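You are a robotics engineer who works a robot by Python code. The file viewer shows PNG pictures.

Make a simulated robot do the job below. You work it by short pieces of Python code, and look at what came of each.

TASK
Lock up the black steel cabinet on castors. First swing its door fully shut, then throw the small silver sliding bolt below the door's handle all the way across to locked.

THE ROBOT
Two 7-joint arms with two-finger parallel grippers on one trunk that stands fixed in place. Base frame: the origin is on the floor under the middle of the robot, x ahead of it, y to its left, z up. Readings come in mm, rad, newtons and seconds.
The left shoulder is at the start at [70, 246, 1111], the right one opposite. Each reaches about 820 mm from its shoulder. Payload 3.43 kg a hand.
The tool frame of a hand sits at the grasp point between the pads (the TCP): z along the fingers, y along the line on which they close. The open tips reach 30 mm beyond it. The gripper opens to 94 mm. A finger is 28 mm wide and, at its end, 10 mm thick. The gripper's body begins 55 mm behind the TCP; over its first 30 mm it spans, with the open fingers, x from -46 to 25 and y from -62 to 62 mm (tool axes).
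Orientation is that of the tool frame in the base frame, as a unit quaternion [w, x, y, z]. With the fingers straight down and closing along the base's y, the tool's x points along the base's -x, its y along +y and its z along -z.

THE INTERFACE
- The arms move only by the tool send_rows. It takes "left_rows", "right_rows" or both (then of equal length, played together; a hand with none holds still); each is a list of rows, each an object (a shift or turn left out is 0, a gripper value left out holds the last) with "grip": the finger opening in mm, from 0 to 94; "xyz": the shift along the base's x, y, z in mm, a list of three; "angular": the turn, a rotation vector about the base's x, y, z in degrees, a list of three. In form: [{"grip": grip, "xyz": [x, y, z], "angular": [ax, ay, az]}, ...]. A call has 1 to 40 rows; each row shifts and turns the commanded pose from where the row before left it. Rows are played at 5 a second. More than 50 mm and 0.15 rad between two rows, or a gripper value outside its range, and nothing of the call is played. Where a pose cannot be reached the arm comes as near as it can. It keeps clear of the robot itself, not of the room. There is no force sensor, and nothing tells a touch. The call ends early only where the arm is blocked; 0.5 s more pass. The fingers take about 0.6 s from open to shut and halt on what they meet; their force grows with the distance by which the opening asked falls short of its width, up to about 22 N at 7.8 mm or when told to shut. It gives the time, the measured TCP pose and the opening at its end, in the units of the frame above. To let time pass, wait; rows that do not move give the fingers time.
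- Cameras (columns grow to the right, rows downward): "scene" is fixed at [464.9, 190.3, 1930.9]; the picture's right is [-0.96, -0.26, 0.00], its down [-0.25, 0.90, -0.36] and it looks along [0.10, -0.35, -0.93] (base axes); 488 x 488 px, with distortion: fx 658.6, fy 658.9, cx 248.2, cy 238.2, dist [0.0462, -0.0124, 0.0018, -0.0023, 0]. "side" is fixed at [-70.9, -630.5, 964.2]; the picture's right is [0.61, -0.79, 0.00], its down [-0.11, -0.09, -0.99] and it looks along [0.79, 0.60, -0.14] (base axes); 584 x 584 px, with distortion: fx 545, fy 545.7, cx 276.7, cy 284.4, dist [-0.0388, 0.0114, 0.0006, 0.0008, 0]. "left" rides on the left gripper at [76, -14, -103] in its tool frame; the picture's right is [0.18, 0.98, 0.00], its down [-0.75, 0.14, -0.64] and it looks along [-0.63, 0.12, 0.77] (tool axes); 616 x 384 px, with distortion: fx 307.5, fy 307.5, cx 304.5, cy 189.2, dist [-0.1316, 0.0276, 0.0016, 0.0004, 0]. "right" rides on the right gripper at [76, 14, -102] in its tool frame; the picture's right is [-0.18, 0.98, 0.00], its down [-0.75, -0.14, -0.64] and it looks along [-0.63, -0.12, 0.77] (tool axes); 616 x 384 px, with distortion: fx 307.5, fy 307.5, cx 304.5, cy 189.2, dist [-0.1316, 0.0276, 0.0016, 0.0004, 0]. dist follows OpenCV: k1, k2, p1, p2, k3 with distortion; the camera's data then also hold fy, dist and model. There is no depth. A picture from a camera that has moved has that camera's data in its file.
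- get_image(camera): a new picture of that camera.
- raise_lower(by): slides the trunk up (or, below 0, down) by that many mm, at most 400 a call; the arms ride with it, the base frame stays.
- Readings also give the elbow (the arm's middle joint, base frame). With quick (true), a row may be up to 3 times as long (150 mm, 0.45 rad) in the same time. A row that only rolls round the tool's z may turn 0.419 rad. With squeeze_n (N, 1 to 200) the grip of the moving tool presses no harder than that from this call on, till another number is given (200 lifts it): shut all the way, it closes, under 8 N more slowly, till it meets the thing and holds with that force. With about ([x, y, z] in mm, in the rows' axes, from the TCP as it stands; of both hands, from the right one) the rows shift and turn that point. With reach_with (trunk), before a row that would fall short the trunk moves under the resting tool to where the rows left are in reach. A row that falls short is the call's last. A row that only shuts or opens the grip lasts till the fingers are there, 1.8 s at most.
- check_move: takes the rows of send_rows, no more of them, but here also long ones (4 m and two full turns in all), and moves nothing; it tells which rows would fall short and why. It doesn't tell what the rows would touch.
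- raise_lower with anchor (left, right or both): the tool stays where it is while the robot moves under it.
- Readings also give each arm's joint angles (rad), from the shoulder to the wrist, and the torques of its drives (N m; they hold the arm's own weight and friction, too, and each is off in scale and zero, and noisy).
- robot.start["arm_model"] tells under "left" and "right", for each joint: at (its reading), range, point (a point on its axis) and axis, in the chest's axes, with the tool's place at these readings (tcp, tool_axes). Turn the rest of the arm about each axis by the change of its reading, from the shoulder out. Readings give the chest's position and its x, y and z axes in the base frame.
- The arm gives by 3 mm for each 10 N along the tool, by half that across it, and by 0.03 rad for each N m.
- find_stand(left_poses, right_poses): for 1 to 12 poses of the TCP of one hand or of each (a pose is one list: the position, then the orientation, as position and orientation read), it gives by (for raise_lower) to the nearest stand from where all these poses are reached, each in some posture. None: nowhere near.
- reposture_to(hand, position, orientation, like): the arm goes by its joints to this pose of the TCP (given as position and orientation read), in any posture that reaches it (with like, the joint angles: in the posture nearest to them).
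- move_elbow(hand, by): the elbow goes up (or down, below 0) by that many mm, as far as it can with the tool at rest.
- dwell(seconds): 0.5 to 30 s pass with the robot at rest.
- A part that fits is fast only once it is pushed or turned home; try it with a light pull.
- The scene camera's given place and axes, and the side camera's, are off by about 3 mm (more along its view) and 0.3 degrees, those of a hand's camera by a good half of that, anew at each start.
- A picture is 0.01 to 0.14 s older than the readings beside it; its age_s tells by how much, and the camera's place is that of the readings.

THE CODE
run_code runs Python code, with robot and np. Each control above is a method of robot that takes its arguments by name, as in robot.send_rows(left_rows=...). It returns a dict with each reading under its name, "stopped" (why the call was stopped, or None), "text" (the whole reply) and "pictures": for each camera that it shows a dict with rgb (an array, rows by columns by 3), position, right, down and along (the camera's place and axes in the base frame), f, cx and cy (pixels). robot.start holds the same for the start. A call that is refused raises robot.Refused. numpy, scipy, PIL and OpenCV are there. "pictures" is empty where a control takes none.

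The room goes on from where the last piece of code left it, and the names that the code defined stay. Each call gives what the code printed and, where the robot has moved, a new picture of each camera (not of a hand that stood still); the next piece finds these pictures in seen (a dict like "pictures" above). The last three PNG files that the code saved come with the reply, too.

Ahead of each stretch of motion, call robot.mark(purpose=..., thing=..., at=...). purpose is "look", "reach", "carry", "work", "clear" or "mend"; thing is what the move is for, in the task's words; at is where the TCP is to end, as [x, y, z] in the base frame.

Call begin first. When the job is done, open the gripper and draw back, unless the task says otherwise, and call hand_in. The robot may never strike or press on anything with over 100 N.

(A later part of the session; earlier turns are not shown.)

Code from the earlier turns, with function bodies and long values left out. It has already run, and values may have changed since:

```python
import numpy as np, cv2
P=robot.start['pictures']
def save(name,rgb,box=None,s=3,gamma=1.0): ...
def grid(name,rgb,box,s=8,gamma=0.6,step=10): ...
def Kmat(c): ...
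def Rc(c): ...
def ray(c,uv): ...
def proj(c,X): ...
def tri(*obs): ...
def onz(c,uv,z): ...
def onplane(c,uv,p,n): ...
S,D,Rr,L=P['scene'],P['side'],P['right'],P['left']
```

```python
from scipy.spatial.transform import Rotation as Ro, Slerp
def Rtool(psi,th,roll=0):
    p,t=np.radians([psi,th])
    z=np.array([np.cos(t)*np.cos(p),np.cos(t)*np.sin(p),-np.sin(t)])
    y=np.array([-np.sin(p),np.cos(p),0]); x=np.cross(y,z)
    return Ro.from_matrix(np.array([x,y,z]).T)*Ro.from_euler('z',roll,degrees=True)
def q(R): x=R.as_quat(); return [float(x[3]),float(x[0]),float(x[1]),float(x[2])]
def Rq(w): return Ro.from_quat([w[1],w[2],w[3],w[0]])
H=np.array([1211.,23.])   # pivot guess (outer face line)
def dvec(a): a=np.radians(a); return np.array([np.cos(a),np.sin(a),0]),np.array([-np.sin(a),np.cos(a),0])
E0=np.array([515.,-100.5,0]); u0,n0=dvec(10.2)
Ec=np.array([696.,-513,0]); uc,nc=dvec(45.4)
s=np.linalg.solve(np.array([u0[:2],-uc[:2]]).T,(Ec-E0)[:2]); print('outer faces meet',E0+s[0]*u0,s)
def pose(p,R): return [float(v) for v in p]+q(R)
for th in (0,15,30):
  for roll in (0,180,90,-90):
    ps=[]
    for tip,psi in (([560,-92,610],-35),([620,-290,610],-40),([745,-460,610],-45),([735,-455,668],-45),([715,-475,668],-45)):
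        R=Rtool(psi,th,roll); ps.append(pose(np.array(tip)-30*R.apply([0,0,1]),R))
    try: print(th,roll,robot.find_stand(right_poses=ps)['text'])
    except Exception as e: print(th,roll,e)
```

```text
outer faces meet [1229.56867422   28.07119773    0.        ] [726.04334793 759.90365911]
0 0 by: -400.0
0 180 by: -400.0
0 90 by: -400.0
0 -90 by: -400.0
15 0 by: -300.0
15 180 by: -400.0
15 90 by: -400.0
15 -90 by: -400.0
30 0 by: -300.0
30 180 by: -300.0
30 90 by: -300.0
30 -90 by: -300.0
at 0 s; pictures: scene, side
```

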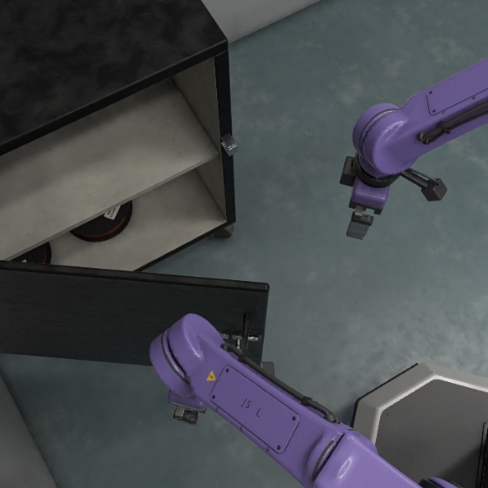

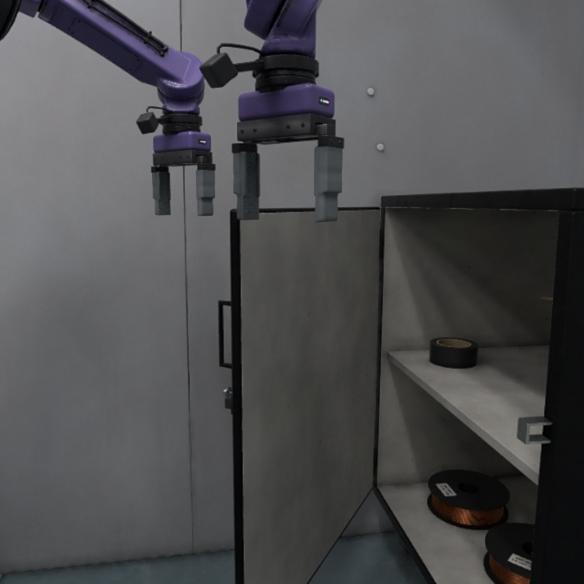

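```python
from scipy.optimize import least_squares
AM=robot.start['arm_model']
def fk(side,j,chest_z):
    m=AM[side]; R=np.eye(3); t=np.zeros(3); pts=[]
    for i in range(7):
        a=np.array(m['axis'][i]);a/=np.linalg.norm(a); p=np.array(m['point'][i])
        pts.append(R@p+t)
        Ri=Ro.from_rotvec(a*(j[i]-m['at'][i])).as_matrix()
        t=R@(p-Ri@p)+t; R=R@Ri
    off=np.array([0,0,chest_z])
    return R@np.array(m['tcp'])+t+off, R@np.array(m['tool_axes']).T, np.array(pts)+off
def ik(side,p,R,j0,cz,w=3.):
    rg=np.array(AM[side]['range']); j0=np.clip(j0,rg[:,0]+0.031,rg[:,1]-0.031)
    def f(j):
        pp,RR,_=fk(side,j,cz)
        return np.r_[pp-p,300*Ro.from_matrix(RR@R.as_matrix().T).as_rotvec(),w*(j-j0)]
    r=least_squares(f,j0,bounds=(rg[:,0]+0.03,rg[:,1]-0.03))
    return r.x,np.linalg.norm(r.fun[:6])
def interp(p0,R0,p1,R1,n):
    sl=Slerp([0,1],Ro.concatenate([R0,R1]))
    return [(np.array(p0)+(np.array(p1)-p0)*k/n,sl(k/n)) for k in range(1,n+1)]
def tcp(tip,R): return np.array(tip,float)-30*R.apply([0,0,1])
jr=np.array(robot.start['right_joint angles'])
def trial(dz,zp,th,psi0,roll=0):
    cz=1110+dz; p=np.array(robot.start['right_position'])+[0,0,dz]; R=Rq(robot.start['right_orientation']); j=jr.copy()
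    print('--- dz',dz,'zp',zp,'th',th,'psi0',psi0,'roll',roll)
    for tip,psi in (([470,-60,zp],psi0),([560,-92,zp],psi0),([620,-290,zp],(psi0-45)/2),([745,-460,zp],-45),([735,-455,668],-45),([705,-480,668],-45)):
        R1=Rtool(psi,th,roll); p1=tcp(tip,R1); me=0
        for pp,RR in interp(p,R,p1,R1,8):
            j,e=ik('right',pp,RR,j,cz); me=max(me,e)
        p,R=p1,R1; _,_,pts=fk('right',j,cz)
        print(tip,j.round(2),'err',round(me,1),'elb',pts[3].round(0),'wr',pts[5].round(0))
trial(-300,610,15,-35)
trial(-300,735,15,-35)
trial(-250,735,15,-30)
trial(-300,870,15,-35)
```

```text
--- dz -300 zp 610 th 15 psi0 -35 roll 0
[470, -60, 610] [ 2.46 -0.37  0.76  1.92 -1.13 -1.61  2.97] err 70.8 elb [ 253. -122.  999.] wr [332.  55. 725.]
[560, -92, 610] [ 2.27 -0.37  0.56  1.72 -1.3  -1.57  2.97] err 66.3 elb [ 288. -126.  961.] wr [406.  33. 690.]
[620, -290, 610] [ 2.29 -0.37  0.04  1.79 -1.56 -1.04  2.97] err 31.6 elb [ 292. -140.  965.] wr [ 477. -143.  684.]
[745, -460, 610] [ 1.9   0.44  0.42  1.21 -2.14 -1.18  2.58] err 0.3 elb [ 331. -359.  870.] wr [ 595. -310.  667.]
[735, -455, 668] [ 2.07  0.49  0.42  1.35 -2.08 -1.22  2.51] err 0.0 elb [ 313. -372.  910.] wr [ 585. -305.  725.]
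[705, -480, 668] [ 2.15  0.58  0.36  1.49 -2.16 -1.24  2.57] err 0.0 elb [ 292. -397.  923.] wr [ 555. -330.  725.]
--- dz -300 zp 735 th 15 psi0 -35 roll 0
[470, -60, 735] [ 2.82 -0.37  0.88  2.03 -0.97 -1.62  2.97] err 6.0 elb [ 172. -120. 1052.] wr [297.  60. 798.]
[560, -92, 735] [ 2.63 -0.32  0.65  1.87 -1.2  -1.52  2.87] err 3.2 elb [ 223. -138. 1033.] wr [386.  30. 792.]
[620, -290, 735] [ 2.58  0.01  0.27  1.96 -1.66 -1.29  2.83] err 0.0 elb [ 248. -241. 1040.] wr [ 457. -153.  792.]
[745, -460, 735] [ 2.25  0.25  0.1   1.33 -1.84 -0.96  2.44] err 0.0 elb [ 307. -314.  965.] wr [ 595. -310.  792.]
[735, -455, 668] [ 2.14  0.23  0.09  1.35 -1.93 -1.01  2.64] err 0.0 elb [ 324. -309.  937.] wr [ 585. -305.  725.]
[705, -480, 668] [ 2.22  0.28  0.04  1.49 -2.03 -1.02  2.74] err 0.0 elb [ 310. -326.  954.] wr [ 555. -330.  725.]
--- dz -250 zp 735 th 15 psi0 -30 roll 0
[470, -60, 735] [ 2.74 -0.37  0.84  2.07 -1.11 -1.51  2.97] err 30.7 elb [ 190. -120. 1094.] wr [297.  44. 821.]
[560, -92, 735] [ 2.55 -0.37  0.6   1.92 -1.35 -1.43  2.97] err 27.7 elb [ 236. -125. 1066.] wr [378.  15. 796.]
[620, -290, 735] [ 2.38  0.24  0.39  1.97 -1.82 -1.55  2.92] err 7.1 elb [ 286. -305. 1046.] wr [ 451. -161.  792.]
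[745, -460, 735] [ 2.12  0.38  0.28  1.3  -2.   -1.11  2.5 ] err 0.0 elb [ 317. -347.  977.] wr [ 595. -310.  792.]
[735, -455, 668] [ 1.98  0.36  0.27  1.29 -2.06 -1.15  2.66] err 0.0 elb [ 332. -341.  943.] wr [ 585. -305.  725.]
[705, -480, 668] [ 2.06  0.44  0.22  1.43 -2.14 -1.17  2.74] err 0.0 elb [ 317. -363.  960.] wr [ 555. -330.  725.]
--- dz -300 zp 870 th 15 psi0 -35 roll 0
[470, -60, 870] [ 2.94 -0.1   0.97  1.96 -0.87 -1.81  2.72] err 0.1 elb [ 144. -192. 1086.] wr [296.  62. 927.]
[560, -92, 870] [ 2.74 -0.04  0.83  1.8  -1.13 -1.72  2.6 ] err 0.0 elb [ 201. -212. 1068.] wr [386.  30. 927.]
[620, -290, 870] [ 2.72  0.37  0.54  1.89 -1.54 -1.53  2.43] err 0.0 elb [ 205. -337. 1051.] wr [ 457. -153.  927.]
[745, -460, 870] [ 2.39  0.48  0.46  1.25 -1.77 -1.16  2.  ] err 0.0 elb [ 269. -369.  983.] wr [ 595. -310.  927.]
[735, -455, 668] [ 2.08  0.46  0.38  1.35 -2.06 -1.2   2.53] err 0.0 elb [ 314. -365.  915.] wr [ 585. -305.  725.]
[705, -480, 668] [ 2.17  0.55  0.32  1.49 -2.14 -1.22  2.59] err 0.0 elb [ 294. -389.  928.] wr [ 555. -330.  725.]
at 0 s; pictures: none, as the robot has not moved
```

```python
def trial2(dz,zp,th,psi0,roll,verbose=True):
    cz=1110+dz; p=np.array(robot.start['right_position'])+[0,0,dz]; R=Rq(robot.start['right_orientation']); j=jr.copy()
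    print('--- dz',dz,'zp',zp,'th',th,'psi0',psi0,'roll',roll)
    for tip,psi,t,ro in (([440,-170,zp+20],psi0/2,(90+th)/2,roll/2),([485,-75,zp],psi0,th,roll),([549,-94,zp],psi0,th,roll),([610,-290,zp],(psi0-45)/2,th,roll),([740,-465,zp],-45,th,roll),([735,-455,668],-45,th,roll),([700,-470,668],-45,th,roll)):
        R1=Rtool(psi,t,ro); p1=tcp(tip,R1); me=0
        for pp,RR in interp(p,R,p1,R1,8):
            j,e=ik('right',pp,RR,j,cz); me=max(me,e)
        p,R=p1,R1; _,_,pts=fk('right',j,cz)
        print(tip,j.round(2),'err',round(me,1),'elb',pts[3].round(0),'wr',pts[5].round(0))
trial2(-300,610,15,-20,180)
trial2(-300,610,15,-20,-180)
trial2(-350,610,10,-20,180)
trial2(-350,610,10,-20,-180)
trial2(-400,610,10,-20,180)
trial2(-400,610,10,-20,-180)
```

```text
--- dz -300 zp 610 th 15 psi0 -20 roll 180
[440, -170, 630] [2.94 0.   0.4  2.48 1.18 0.48 0.59] err 33.7 elb [ 155. -235. 1088.] wr [ 311. -146.  804.]
[485, -75, 610] [ 2.27 -0.27  0.71  2.13  0.43  1.89  2.2 ] err 7.6 elb [ 294. -150.  968.] wr [285.  -2. 667.]
[549, -94, 610] [ 2.22 -0.18  0.61  2.01  0.38  1.73  2.17] err 0.0 elb [ 309. -178.  961.] wr [349. -21. 667.]
[610, -290, 610] [2.23 0.15 0.29 1.98 0.26 1.53 2.25] err 0.0 elb [ 315. -282.  964.] wr [ 431. -176.  667.]
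[740, -465, 610] [1.95 0.36 0.27 1.24 0.46 1.11 2.05] err 0.0 elb [ 335. -341.  884.] wr [ 590. -315.  667.]
[735, -455, 668] [2.11 0.37 0.26 1.35 0.52 1.13 1.96] err 0.0 elb [ 318. -344.  925.] wr [ 585. -305.  725.]
[700, -470, 668] [2.21 0.43 0.2  1.53 0.43 1.17 2.03] err 0.0 elb [ 300. -361.  946.] wr [ 550. -320.  725.]
--- dz -300 zp 610 th 15 psi0 -20 roll -180
[440, -170, 630] [ 2.83  0.24  0.46  2.48 -1.66 -0.75  0.78] err 2.7 elb [ 183. -303. 1072.] wr [ 311. -145.  805.]
[485, -75, 610] [ 2.36 -0.37  0.69  2.13 -1.49 -1.75  0.25] err 0.0 elb [ 272. -124.  980.] wr [285.  -2. 667.]
[549, -94, 610] [ 2.29 -0.27  0.56  2.01 -1.68 -1.63  0.11] err 0.0 elb [ 293. -152.  971.] wr [349. -21. 667.]
[610, -290, 610] [ 2.27  0.01  0.21  1.98 -1.96 -1.42  0.06] err 0.0 elb [ 311. -243.  973.] wr [ 431. -176.  667.]
[740, -465, 610] [ 1.97  0.21  0.06  1.24 -1.98 -0.99 -0.41] err 0.0 elb [ 342. -305.  894.] wr [ 590. -315.  667.]
[735, -455, 668] [ 2.14  0.21  0.07  1.35 -1.92 -1.   -0.49] err 0.0 elb [ 325. -304.  938.] wr [ 585. -305.  725.]
[700, -470, 668] [ 2.23  0.25  0.02  1.53 -2.01 -1.03 -0.38] err 0.0 elb [ 310. -316.  960.] wr [ 550. -320.  725.]
--- dz -350 zp 610 th 10 psi0 -20 roll 180
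[440, -170, 630] [ 2.94 -0.09  0.29  2.26 -0.86 -0.31  2.97] err 73.9 elb [ 156. -213. 1036.] wr [ 375. -150.  789.]
[485, -75, 610] [ 2.38 -0.24  0.77  2.18  0.43  1.95  2.13] err 15.8 elb [ 275. -156.  946.] wr [281.  -1. 648.]
[549, -94, 610] [ 2.33 -0.16  0.65  2.06  0.36  1.8   2.11] err 0.0 elb [ 292. -183.  937.] wr [345. -20. 648.]
[610, -290, 610] [2.33 0.16 0.3  2.03 0.23 1.6  2.19] err 0.0 elb [ 298. -285.  937.] wr [ 427. -174.  648.]
[740, -465, 610] [2.04 0.37 0.26 1.3  0.39 1.19 2.02] err 0.0 elb [ 326. -344.  857.] wr [ 587. -312.  648.]
[735, -455, 668] [2.19 0.38 0.26 1.39 0.45 1.2  1.93] err 0.0 elb [ 308. -346.  895.] wr [ 582. -302.  706.]
[700, -470, 668] [2.3  0.43 0.19 1.57 0.37 1.24 1.99] err 0.0 elb [ 287. -362.  914.] wr [ 547. -317.  706.]
--- dz -350 zp 610 th 10 psi0 -20 roll -180
[440, -170, 630] [ 2.91  0.42  0.54  2.48 -1.44 -0.92  0.59] err 5.6 elb [ 156. -349. 1018.] wr [ 306. -143.  800.]
[485, -75, 610] [ 2.51 -0.37  0.74  2.18 -1.43 -1.76  0.23] err 0.0 elb [ 243. -122.  959.] wr [281.  -1. 648.]
[549, -94, 610] [ 2.42 -0.29  0.59  2.06 -1.63 -1.65  0.1 ] err 0.0 elb [ 269. -149.  949.] wr [345. -20. 648.]
[610, -290, 610] [ 2.38 -0.01  0.21  2.03 -1.93 -1.45  0.07] err 0.0 elb [ 291. -236.  949.] wr [ 427. -174.  648.]
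[740, -465, 610] [ 2.07  0.19  0.03  1.3  -1.99 -1.06 -0.37] err 0.0 elb [ 334. -300.  869.] wr [ 587. -312.  648.]
[735, -455, 668] [ 2.22  0.19  0.04  1.39 -1.93 -1.04 -0.47] err 0.0 elb [ 314. -299.  909.] wr [ 582. -302.  706.]
[700, -470, 668] [ 2.32  0.22 -0.    1.57 -2.01 -1.08 -0.36] err 0.0 elb [ 297. -310.  931.] wr [ 547. -317.  706.]
--- dz -400 zp 610 th 10 psi0 -20 roll 180
[440, -170, 630] [ 2.94  0.4   0.47  2.2  -0.89 -0.83  2.97] err 83.1 elb [ 151. -345.  971.] wr [ 381. -158.  814.]
[485, -75, 610] [ 2.51 -0.14  0.84  2.23  0.49  1.91  2.03] err 106.4 elb [ 252. -184.  928.] wr [281.  -1. 648.]
[549, -94, 610] [ 2.45 -0.07  0.71  2.11  0.42  1.76  2.02] err 0.0 elb [ 271. -207.  917.] wr [345. -20. 648.]
[610, -290, 610] [2.46 0.25 0.34 2.08 0.27 1.57 2.07] err 0.0 elb [ 270. -307.  913.] wr [ 427. -174.  648.]
[740, -465, 610] [2.15 0.42 0.29 1.35 0.41 1.19 1.91] err 0.0 elb [ 310. -355.  833.] wr [ 587. -312.  648.]
[735, -455, 668] [2.29 0.42 0.3  1.41 0.49 1.2  1.8 ] err 0.0 elb [ 291. -356.  864.] wr [ 582. -302.  706.]
[700, -470, 668] [2.4  0.48 0.24 1.58 0.41 1.23 1.85] err 0.0 elb [ 267. -374.  882.] wr [ 547. -317.  706.]
--- dz -400 zp 610 th 10 psi0 -20 roll -180
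[440, -170, 630] [ 2.93  0.64  0.66  2.46 -1.24 -1.17  0.45] err 0.1 elb [ 143. -404.  943.] wr [ 301. -145.  799.]
[485, -75, 610] [ 2.7  -0.31  0.8   2.23 -1.41 -1.63  0.08] err 0.0 elb [ 203. -138.  945.] wr [281.  -1. 648.]
[549, -94, 610] [ 2.59 -0.25  0.63  2.11 -1.6  -1.54 -0.02] err 0.0 elb [ 234. -158.  933.] wr [345. -20. 648.]
[610, -290, 610] [ 2.53  0.01  0.22  2.08 -1.91 -1.37 -0.06] err 0.0 elb [ 260. -243.  931.] wr [ 427. -174.  648.]
[740, -465, 610] [ 2.19  0.2   0.04  1.35 -1.96 -1.03 -0.47] err 0.0 elb [ 318. -304.  850.] wr [ 587. -312.  648.]
[735, -455, 668] [ 2.33  0.2   0.05  1.41 -1.88 -1.01 -0.59] err 0.0 elb [ 297. -302.  884.] wr [ 582. -302.  706.]
[700, -470, 668] [ 2.43  0.23  0.01  1.58 -1.96 -1.04 -0.49] err 0.0 elb [ 276. -313.  904.] wr [ 547. -317.  706.]
at 0 s; pictures: none, as the robot has not moved
```

```python
robot.mark(purpose="reach",thing="the cabinet's door",at=[402,-280,625])
r=robot.raise_lower(by=-350)
print(r['text'])
```

```text
clock: 4.8
left_position: [570.7, 61.4, 623.8]
left_orientation: [0.0, 0.0, 1.0, 0.0]
left_width: 93.7
left_joint angles: [2.37, -0.182, 0.33, 1.283, 0.234, -1.267, 0.77]
left_joint torques: [14.94, 3.0, 1.15, -7.8, 0.03, 0.14, -0.03]
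left_elbow: [287.0, 186.5, 946.7]
right_position: [401.4, -279.1, 624.9]
right_orientation: [0.0, -0.001, 1.0, 0.0]
right_width: 93.8
right_joint angles: [2.955, 0.468, 0.066, 2.203, -0.363, -1.018, 0.696]
right_joint torques: [11.97, -6.42, 4.46, -7.03, -0.12, 0.15, 0.09]
right_elbow: [147.8, -376.8, 1013.7]
trunk travel left (down, up): [-341.0, 499.0]
chest position: [0.1, 0.5, 764.4]
chest axes: [[1.0, 0.0, -0.0001], [0.0, 1.0, 0.0001], [0.0001, -0.0001, 1.0]]
at 5 s; pictures: scene, right, left, side
```

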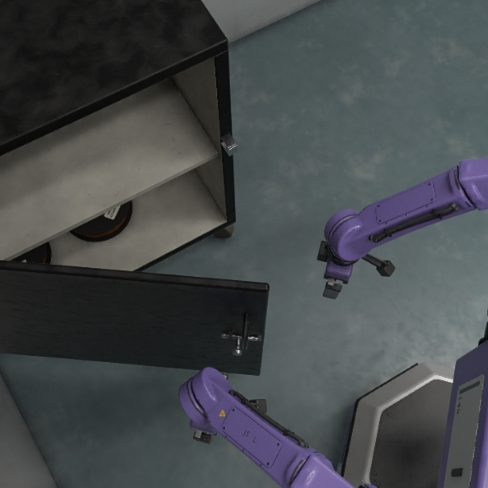

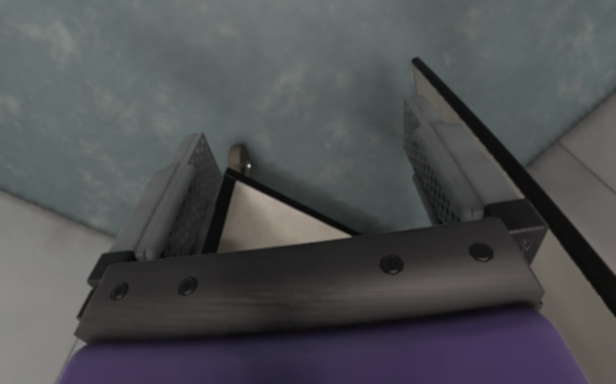

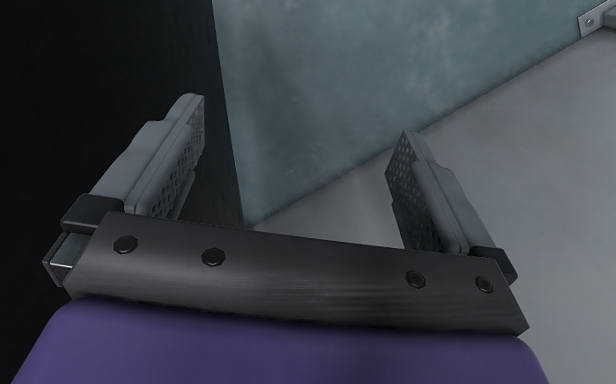

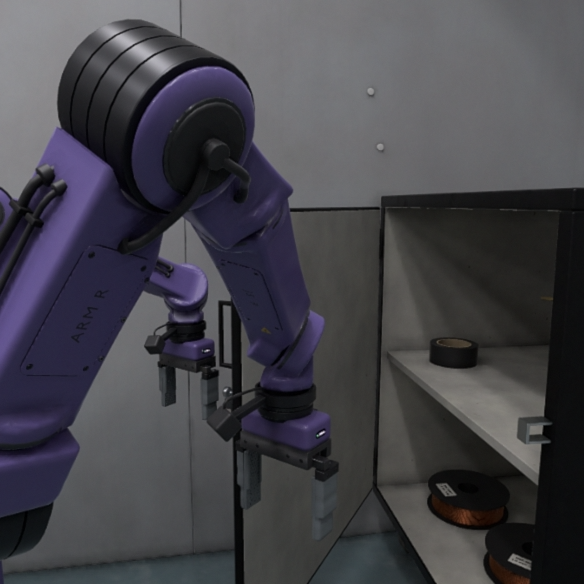

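```python
S1=seen['scene']
acc=np.mean([robot.get_image(camera='scene')['pictures']['scene']['rgb'].astype(float) for _ in range(4)],0)
grid('a.png',acc,(205,300,280,385),s=12)
def rows_from(p0,R0,poses,grips=None):
    rows=[];p,R=np.array(p0,float),R0
    for i,(pp,RR) in enumerate(poses):
        row={'xyz':[float(v) for v in (pp-p)],'angular':[float(v) for v in (RR*R.inv()).as_rotvec(degrees=True)]}
        if grips is not None and grips[i] is not None: row['grip']=float(grips[i])
        rows.append(row);p,R=pp,RR
    return rows
from scipy.interpolate import CubicSpline
p0=np.array(r['right_position']);R0=Rq(r['right_orientation'])
N=30
ss=np.linspace(0,1,N+1)[1:]
def ease(s,a=0.15):
    v=1/(1-a)
    return np.where(s<a,v*s*s/(2*a),np.where(s>1-a,1-v*(1-s)**2/(2*a),v*(s-a/2)))
Rend=Rtool(-20,10,-180)
tipw=CubicSpline([0,0.5,0.82,1],[[401.4,-279.1,595],[440,-170,605],[478,-82,610],[530,-70,610]],bc_type='natural')
poses=[]
for s_ in ease(ss):
    w=min(1,s_/0.92)
    RR=Rtool(-20*w,90-80*w,-180*w)
    poses.append((tcp(tipw(s_),RR),RR))
rows=rows_from(p0,R0,poses,[max(0,94-94*(k+1)/14) for k in range(N)])
print(max(np.linalg.norm(x['xyz']) for x in rows),max(np.linalg.norm(x['angular']) for x in rows))
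for pp,RR in poses[::2]: 
    t=pp+30*RR.apply([0,0,1]); print(t.round(0),'door u,n',round((t-E0)@u0),round((t-E0)@n0),'cam',(pp+RR.apply([76,14,-102])).round(0))
print(robot.check_move(right_rows=rows)['text'])
```

```text
13.21696047773756 8.246983133208383
[ 402. -278.  595.] door u,n -143 -155 cam [ 325. -265.  727.]
[ 405. -272.  596.] door u,n -139 -149 cam [ 320. -267.  723.]
[ 410. -260.  597.] door u,n -131 -138 cam [ 313. -270.  715.]
[ 416. -245.  599.] door u,n -123 -125 cam [ 311. -271.  706.]
[ 423. -229.  600.] door u,n -114 -110 cam [ 313. -269.  699.]
[ 429. -212.  602.] door u,n -105 -94 cam [ 319. -262.  695.]
[ 434. -192.  603.] door u,n -95 -76 cam [ 326. -249.  695.]
[ 440. -170.  605.] door u,n -86 -55 cam [ 334. -228.  698.]
[ 446. -146.  607.] door u,n -76 -32 cam [ 341. -199.  704.]
[ 452. -121.  608.] door u,n -65 -9 cam [ 347. -165.  710.]
[462. -99. 609.] door u,n -52 11 cam [ 355. -127.  715.]
[477. -83. 610.] door u,n -35 24 cam [366. -90. 716.]
[497. -74. 610.] door u,n -13 29 cam [383. -57. 711.]
[518. -71. 610.] door u,n 8 29 cam [403. -44. 708.]
[529. -70. 610.] door u,n 19 28 cam [414. -43. 708.]
right hand would fall short: row 13, 15 (row 13: joint 4 at its end (1 is at the shoulder); short by 10.0 mm and 0.14 rad; another posture of the arm reaches the last pose; with reach_with the robot looks for a place from which the rows are in reach)
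at 5 s; pictures: scene, side, a.png
```

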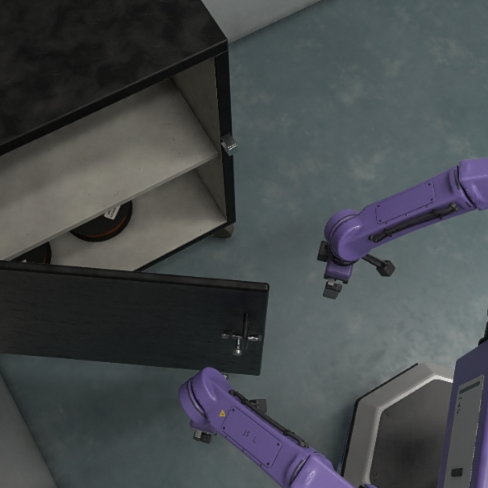

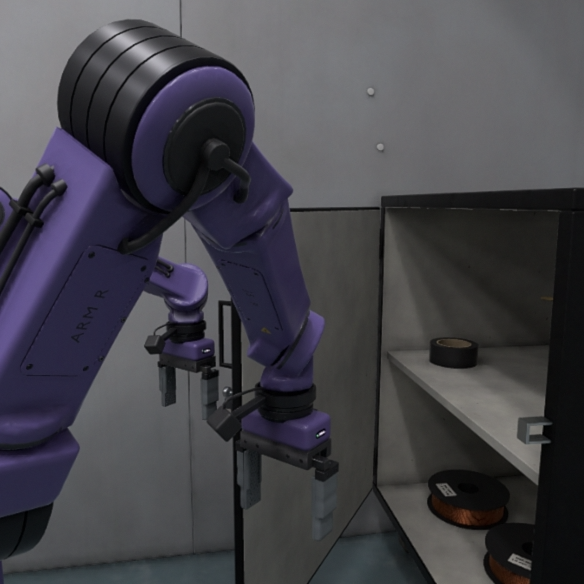

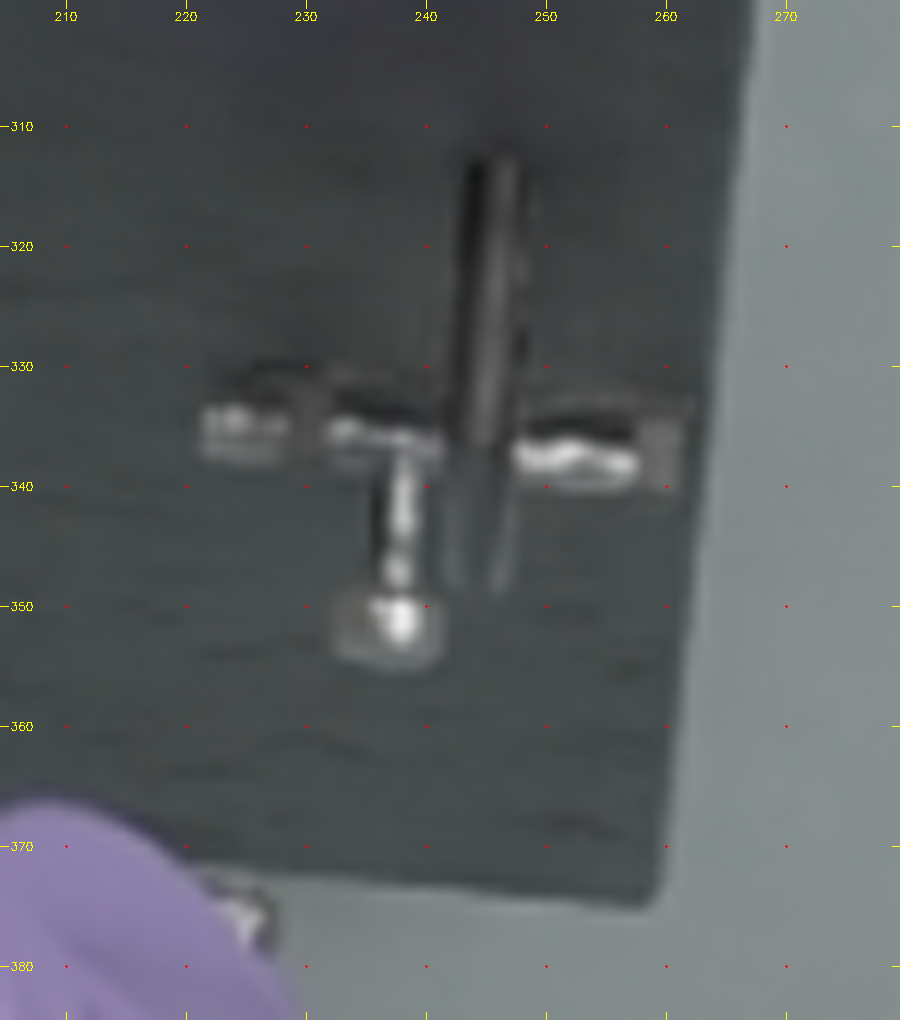

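```python
def door_un(p): p=np.array(p); return round((p-E0)@u0),round((p-E0)@n0)
tipw=CubicSpline([0,0.3,0.6,0.82,1],[[401.4,-279.1,595],[425,-185,598],[455,-95,604],[490,-68,609],[530,-70,610]],bc_type='natural')
poses=[]
for s_ in ease(ss):
    w=min(1,s_/0.97)
    wp=np.interp(s_,[0,0.3,0.6,0.82,1],[0,0.16,0.52,0.84,1])
    RR=Rtool(-20*w,90-80*wp,-180*w)
    poses.append((tcp(tipw(s_),RR),RR))
grips=[max(0,94-94*(k+1)/12) for k in range(N)]
rows=rows_from(p0,R0,poses,grips)
print(max(np.linalg.norm(x['xyz']) for x in rows),max(np.linalg.norm(x['angular']) for x in rows))
j=np.array(r['right_joint angles'])
for k,(pp,RR) in enumerate(poses): 
    t=pp+30*RR.apply([0,0,1]); j,e=ik('right',pp,RR,j,764)
    if k%2: print(t.round(0),door_un(t),'cam',(pp+RR.apply([76,14,-102])).round(0),'wr',(pp+RR.apply([0,0,-190])).round(0),j.round(2),round(e,1))
print(robot.check_move(right_rows=rows)['text'])
```

```text
13.504687711630114 8.323435731672193
[ 403. -274.  595.] (-141, -151) cam [ 324. -264.  726.] wr [ 400. -274.  815.] [ 2.93  0.59  0.14  2.21 -0.5  -1.09  0.8 ] 0.0
[ 407. -258.  596.] (-134, -136) cam [ 323. -259.  723.] wr [ 395. -257.  815.] [ 2.92  0.6   0.19  2.23 -0.56 -1.06  0.73] 0.0
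[ 413. -234.  596.] (-124, -113) cam [ 324. -252.  719.] wr [ 389. -233.  815.] [ 2.88  0.6   0.28  2.26 -0.65 -1.03  0.63] 0.0
[ 419. -209.  597.] (-114, -90) cam [ 329. -242.  716.] wr [ 382. -206.  814.] [ 2.84  0.59  0.38  2.27 -0.74 -1.    0.54] 0.0
[ 425. -184.  598.] (-103, -66) cam [ 337. -230.  714.] wr [ 375. -178.  812.] [ 2.79  0.55  0.47  2.28 -0.83 -0.97  0.45] 0.0
[ 432. -158.  599.] (-92, -42) cam [ 341. -213.  709.] wr [ 355. -147.  805.] [ 2.78  0.46  0.54  2.33 -1.02 -0.89  0.45] 0.0
[ 439. -132.  601.] (-80, -18) cam [ 348. -193.  708.] wr [ 337. -115.  795.] [ 2.77  0.34  0.61  2.35 -1.2  -0.86  0.48] 0.0
[ 448. -110.  603.] (-68, 3) cam [ 357. -171.  709.] wr [322. -85. 781.] [ 2.75  0.2   0.67  2.35 -1.35 -0.89  0.51] 0.0
[457. -91. 604.] (-55, 19) cam [ 365. -147.  713.] wr [309. -58. 764.] [ 2.74  0.05  0.72  2.33 -1.45 -0.96  0.52] 0.0
[468. -78. 606.] (-42, 30) cam [ 372. -123.  716.] wr [299. -35. 740.] [ 2.74 -0.11  0.74  2.3  -1.52 -1.06  0.53] 0.0
[481. -70. 608.] (-28, 36) cam [378. -99. 717.] wr [295. -17. 712.] [ 2.73 -0.28  0.74  2.25 -1.53 -1.17  0.48] 0.0
[497. -67. 609.] (-12, 36) cam [388. -76. 717.] wr [300.  -5. 686.] [ 2.67 -0.37  0.72  2.18 -1.52 -1.33  0.36] 0.0
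[514. -68. 610.] (5, 32) cam [404. -55. 715.] wr [313.   2. 667.] [ 2.54 -0.37  0.69  2.11 -1.52 -1.52  0.19] 0.0
[526. -69. 610.] (16, 29) cam [413. -43. 710.] wr [323.   4. 653.] [ 2.47 -0.37  0.66  2.06 -1.53 -1.63  0.11] 0.0
[530. -70. 610.] (20, 27) cam [415. -43. 708.] wr [326.   4. 648.] [ 2.44 -0.37  0.65  2.05 -1.53 -1.66  0.13] 0.0
every row is in reach
at 5 s; pictures: scene, side
```

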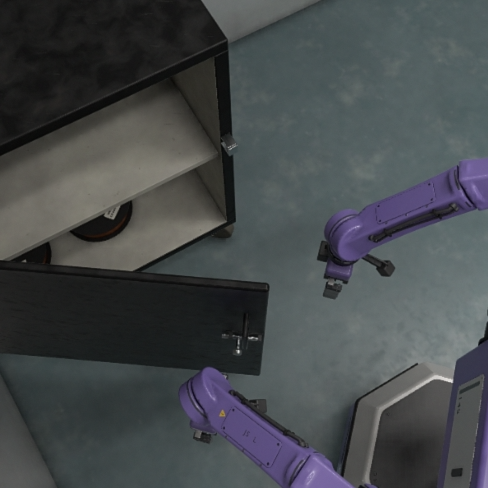

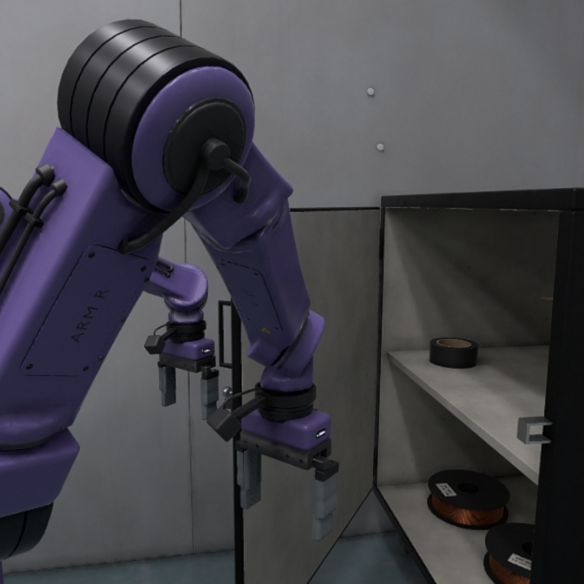

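```python
H=np.array([1226.,27.,0])
def doorpt(ang,u,n,z):
    # point given in door coords (u from the free edge, n out of the face), door turned by ang deg from its start
    p=E0+u*u0+n*n0
    return H+Ro.from_euler('z',ang,degrees=True).apply(p-H)+[0,0,z]
test=poses[1::2]+[(tcp(doorpt(a,35,5,610),Rtool(-20-25*a/35,10,-180)),Rtool(-20-25*a/35,10,-180)) for a in np.linspace(0,35,12)]
Rk=Rtool(-44.6,10,-180)
test+=[(tcp(doorpt(35.2,u_,n_,z_),Rk),Rk) for u_,n_,z_ in ((45,70,668),(45,28,668),(15,28,668),(15,120,668))]
c=robot.check_move(right_rows=rows_from(p0,R0,test))['text'];print(c)
if 'every row' in c:
    robot.mark(purpose="reach",thing="the cabinet's door",at=[float(v) for v in poses[-1][0]])
    r=robot.send_rows(right_rows=rows)
    print(r['text']); cmd=poses[-1]; print(cmd[0],q(cmd[1]))
```

```text
every row is in reach
clock: 11.2
left_position: [572.6, 61.9, 623.8]
left_orientation: [0.0, 0.0, 1.0, 0.0]
left_width: 93.7
left_joint angles: [2.372, -0.182, 0.33, 1.283, 0.236, -1.271, 0.77]
left_joint torques: [15.32, 3.51, 0.89, -7.88, 0.09, 0.09, -0.02]
left_elbow: [285.0, 184.5, 944.1]
right_position: [501.2, -59.3, 614.7]
right_orientation: [0.111, 0.755, -0.134, 0.632]
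right_width: 0.0
right_joint angles: [2.302, -0.187, 0.723, 2.056, -1.569, -1.897, 0.127]
right_joint torques: [15.74, 5.85, 4.29, -4.98, -0.61, -0.58, 0.12]
right_elbow: [298.5, -173.0, 931.5]
right joints allow a turn about the tool's z of: [2.793, -3.142]
trunk travel left (down, up): [-341.0, 499.0]
chest position: [0.2, -0.1, 761.5]
chest axes: [[1.0, 0.0, -0.0003], [0.0, 1.0, 0.0001], [0.0003, -0.0001, 1.0]]
[502.23750265 -59.89527733 615.20944533] [-0.11161889704894962, -0.754406506735489, 0.1330222215594891, -0.6330222215594891]
at 11 s; pictures: scene, right, side
```

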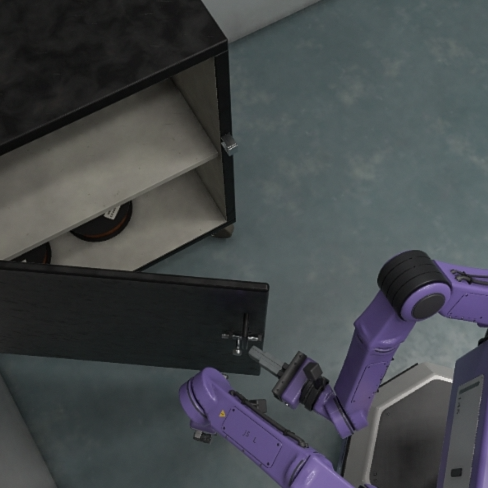

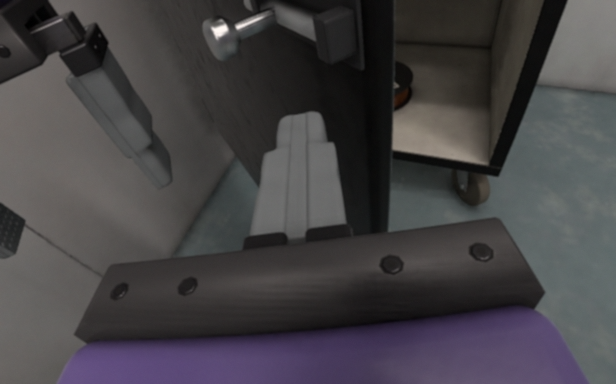

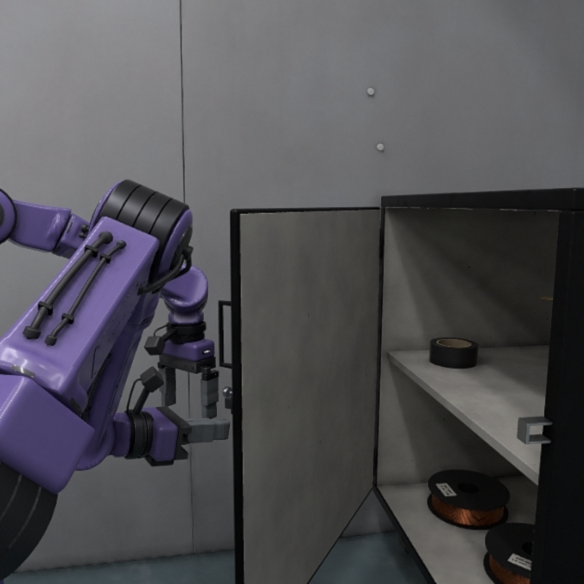

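```python
R2=seen['right'];D2=seen['side'];S2=seen['scene']
print({k:v for k,v in R2.items() if k!='rgb'})
grid('a.png',R2['rgb'],(190,0,410,150),s=6)
grid('b.png',D2['rgb'],(170,370,260,470),s=10)
print('knob',tri((D,(228,392)),(Rr,(472.5,104.5)),(R2,(220,38))),tri((S,(237,352)),(R2,(220,38))))
t=np.array(r['right_position'])+30*Rq(r['right_orientation']).apply([0,0,1])
print('tip',t,proj(D2,t),proj(S2,t),proj(R2,t))
grid('c.png',S2['rgb'],(215,320,315,410),s=10)
```

```text
{'position': array([415.2, -45. , 707.9]), 'right': array([-0.3629, -0.9135, -0.184 ]), 'down': array([-0.6704,  0.3932, -0.6293]), 'along': array([ 0.6471, -0.105 , -0.7551]), 'f': 307.5, 'cx': 304.5, 'cy': 189.2, 'fy': 307.5, 'dist': array([-0.1316,  0.0276,  0.0016,  0.0004,  0.    ]), 'model': 'radial', 'age_s': 0.029}
knob (array([551.8, -51.9, 663. ]), [3.4, 2.0, 2.5]) (array([554.1, -52.7, 660.4]), [2.0, 2.0])
tip [528.94476206 -69.41235078 609.41147094] [[226.30135702 432.78126945]] [[251.46197498 353.44788873]] [[302.75630803 140.62017067]]
at 11 s; pictures: a.png, b.png, c.png
```

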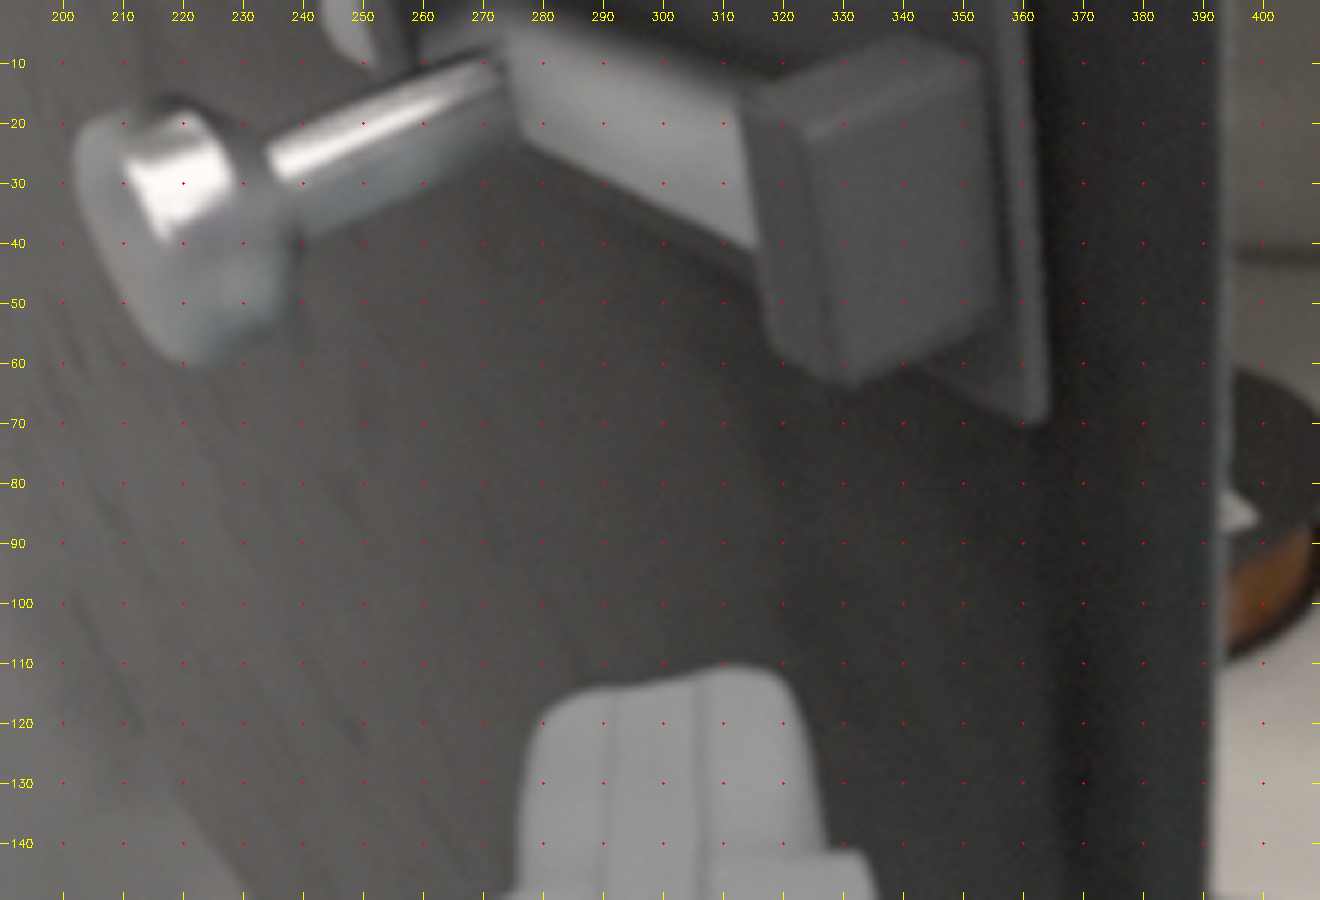

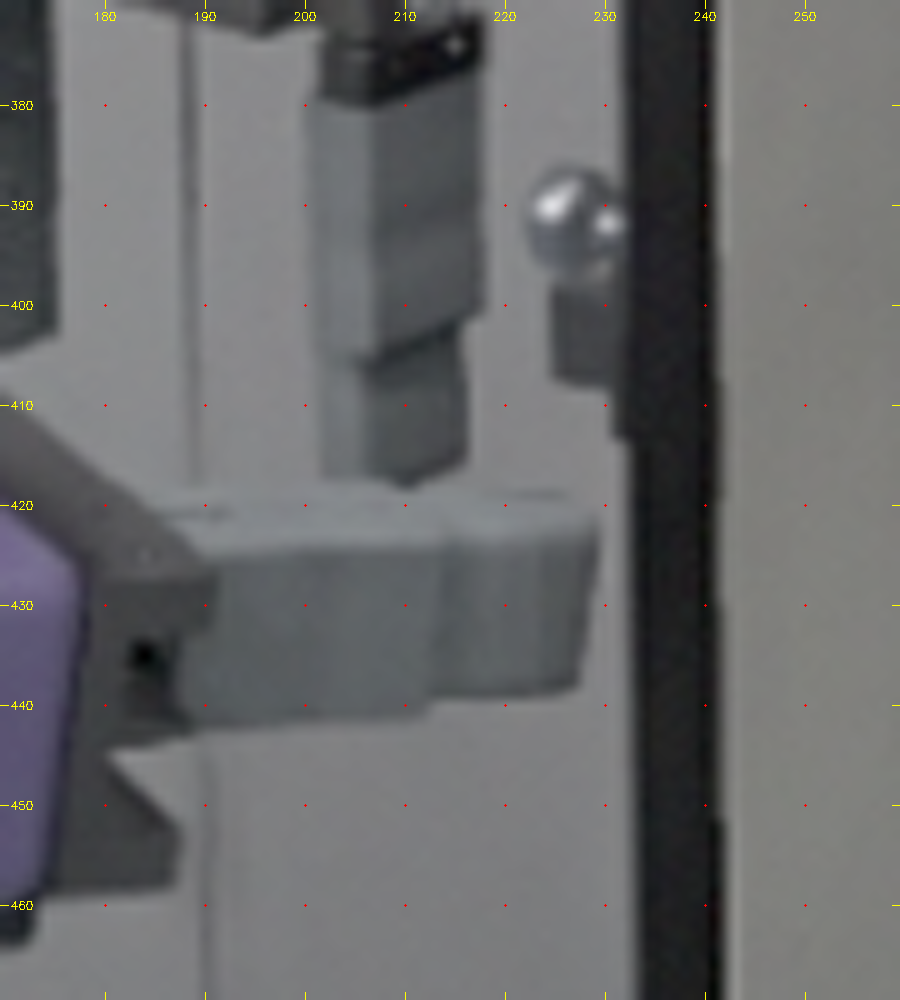

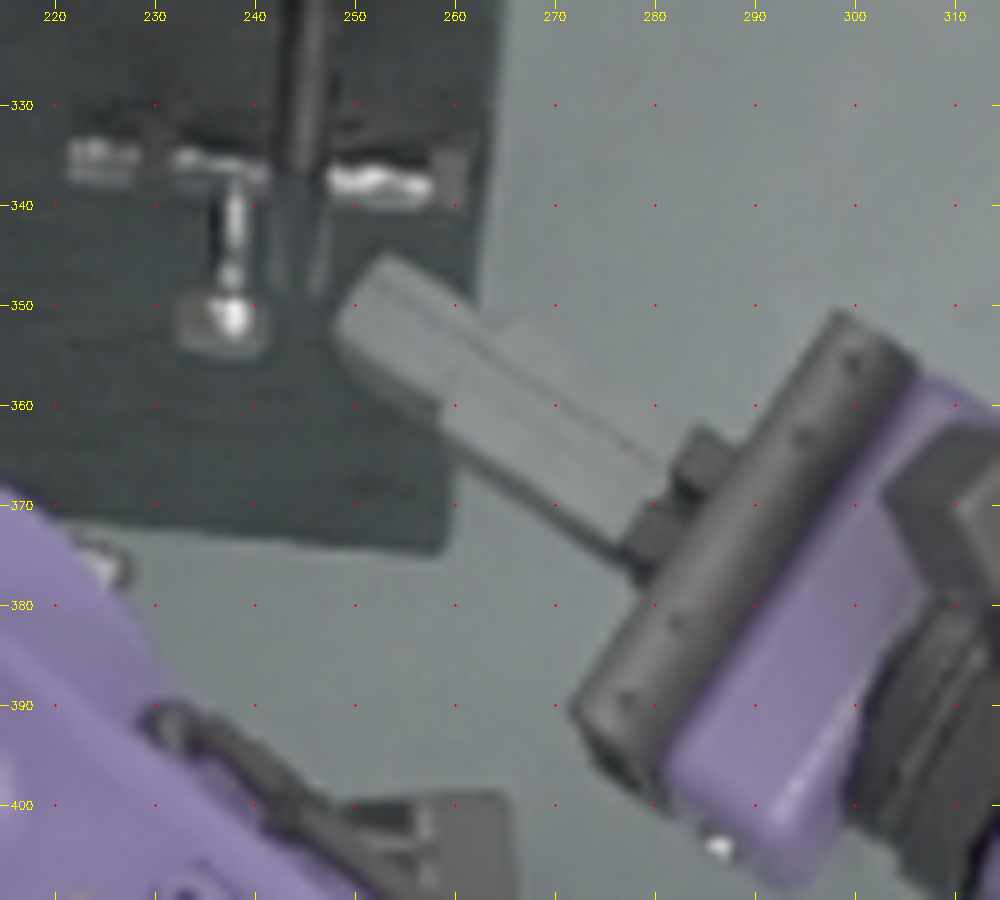

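```python
H=np.array([1216.,13.,0])
def pushpose(a,u=35):
    f=np.clip(a/33.9,0,1); RR=Rtool(-20-24.6*f,10,-180)
    nn=Ro.from_euler('z',a,degrees=True).apply(n0)
    sup=9*abs(RR.apply([0,1,0])@nn)+14*abs(RR.apply([1,0,0])@nn)
    return tcp(doorpt(a,u,sup,610),RR),RR
steps=np.array([4,7,10,13]+[16]*19+[14.5,13,11.5,10,8.5,7,5.5,4,3,2])
ang=np.cumsum(steps)/steps.sum()*33.9
poses=[pushpose(a,u) for a,u in ((-1.35,24),(-1.05,30),(-0.68,34),(-0.3,35),(0,35))]+[pushpose(a) for a in ang]
rows=rows_from(cmd[0],cmd[1],poses)
print(len(rows),[round(np.linalg.norm(x['xyz']),1) for x in rows])
t=poses[-1][0]+30*poses[-1][1].apply([0,0,1]); print('end tip',t,(t-Ec)@uc,(t-Ec)@nc)
c=robot.check_move(right_rows=rows)['text'];print(c)
if 'every row' in c:
    robot.mark(purpose="work",thing="the cabinet's door",at=[float(v) for v in poses[-1][0]])
    r=robot.send_rows(right_rows=rows)
    print(r['text']); cmd=poses[-1]; print(cmd[0],q(cmd[1]))
```

```text
38 [np.float64(5.0), np.float64(6.9), np.float64(5.8), np.float64(4.6), np.float64(3.5), np.float64(3.8), np.float64(6.6), np.float64(9.4), np.float64(12.2), np.float64(15.1), np.float64(15.1), np.float64(15.1), np.float64(15.1), np.float64(15.2), np.float64(15.2), np.float64(15.2), np.float64(15.2), np.float64(15.3), np.float64(15.3), np.float64(15.3), np.float64(15.3), np.float64(15.4), np.float64(15.4), np.float64(15.4), np.float64(15.5), np.float64(15.5), np.float64(15.5), np.float64(15.5), np.float64(14.1), np.float64(12.7), np.float64(11.2), np.float64(9.8), np.float64(8.3), np.float64(6.8), np.float64(5.4), np.float64(3.9), np.float64(2.9), np.float64(2.0)]
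end tip [ 720.7664024  -445.93676737  610.        ] 65.14057341698671 29.45432996024049
every row is in reach
clock: 19.2
left_position: [572.5, 61.9, 623.8]
left_orientation: [0.0, 0.0, 1.0, 0.0]
left_width: 93.7
left_joint angles: [2.372, -0.182, 0.33, 1.283, 0.236, -1.271, 0.771]
left_joint torques: [15.41, 3.65, 1.45, -8.07, 0.12, 0.13, -0.04]
left_elbow: [288.6, 186.1, 943.8]
right_position: [699.4, -424.3, 614.3]
right_orientation: [0.241, 0.711, -0.289, 0.594]
right_width: 0.0
right_joint angles: [2.108, 0.312, 0.19, 1.435, -2.063, -1.229, -0.36]
right_joint torques: [22.65, -2.93, 3.4, -8.32, -0.61, -0.46, 0.04]
right_elbow: [323.3, -331.8, 877.8]
right joints allow a turn about the tool's z of: [3.84, -2.793]
trunk travel left (down, up): [-341.0, 499.0]
chest position: [0.1, -0.1, 761.2]
chest axes: [[1.0, 0.0, -0.0001], [0.0, 1.0, 0.0001], [0.0001, -0.0001, 1.0]]
[ 699.73013929 -425.19219426  615.20944533] [-0.24390971776448328, -0.7087517634891031, 0.2906802824144628, -0.5947133433399531]
at 19 s; pictures: scene, right, side
```

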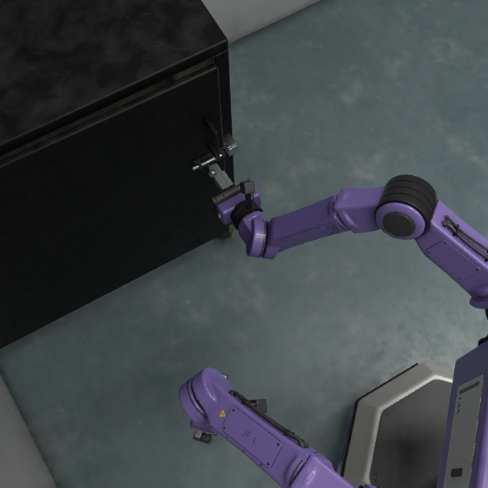

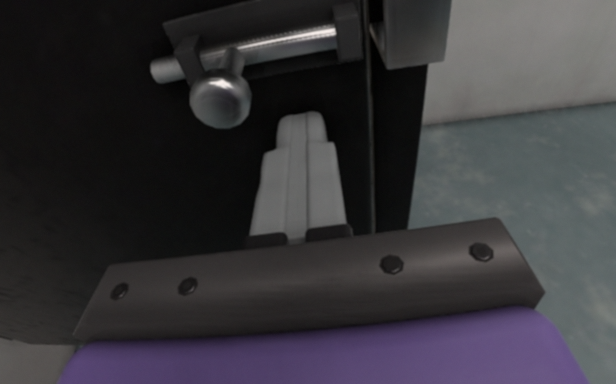

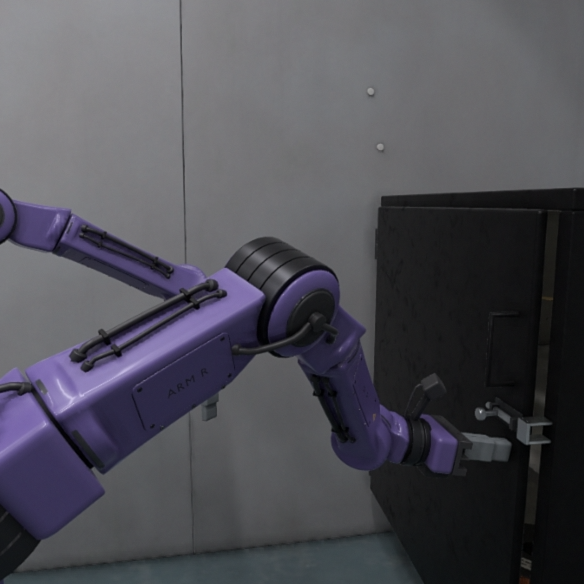

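```python
R3=seen['right'];D3=seen['side'];S3=seen['scene']
def avg(cam,n=4):
    ps=[robot.get_image(camera=cam)['pictures'][cam] for _ in range(n)]
    c=dict(ps[-1]); c['rgb']=np.mean([p['rgb'].astype(float) for p in ps],0); return c
grid('a.png',R3['rgb'],(140,0,470,160),s=4,gamma=0.5,step=20)
grid('b.png',D3['rgb'],(460,380,570,480),s=10,gamma=0.5)
grid('c.png',S3['rgb'],(150,25,260,190),s=7,gamma=0.5)
```

```text
at 19 s; pictures: a.png, b.png, c.png
```

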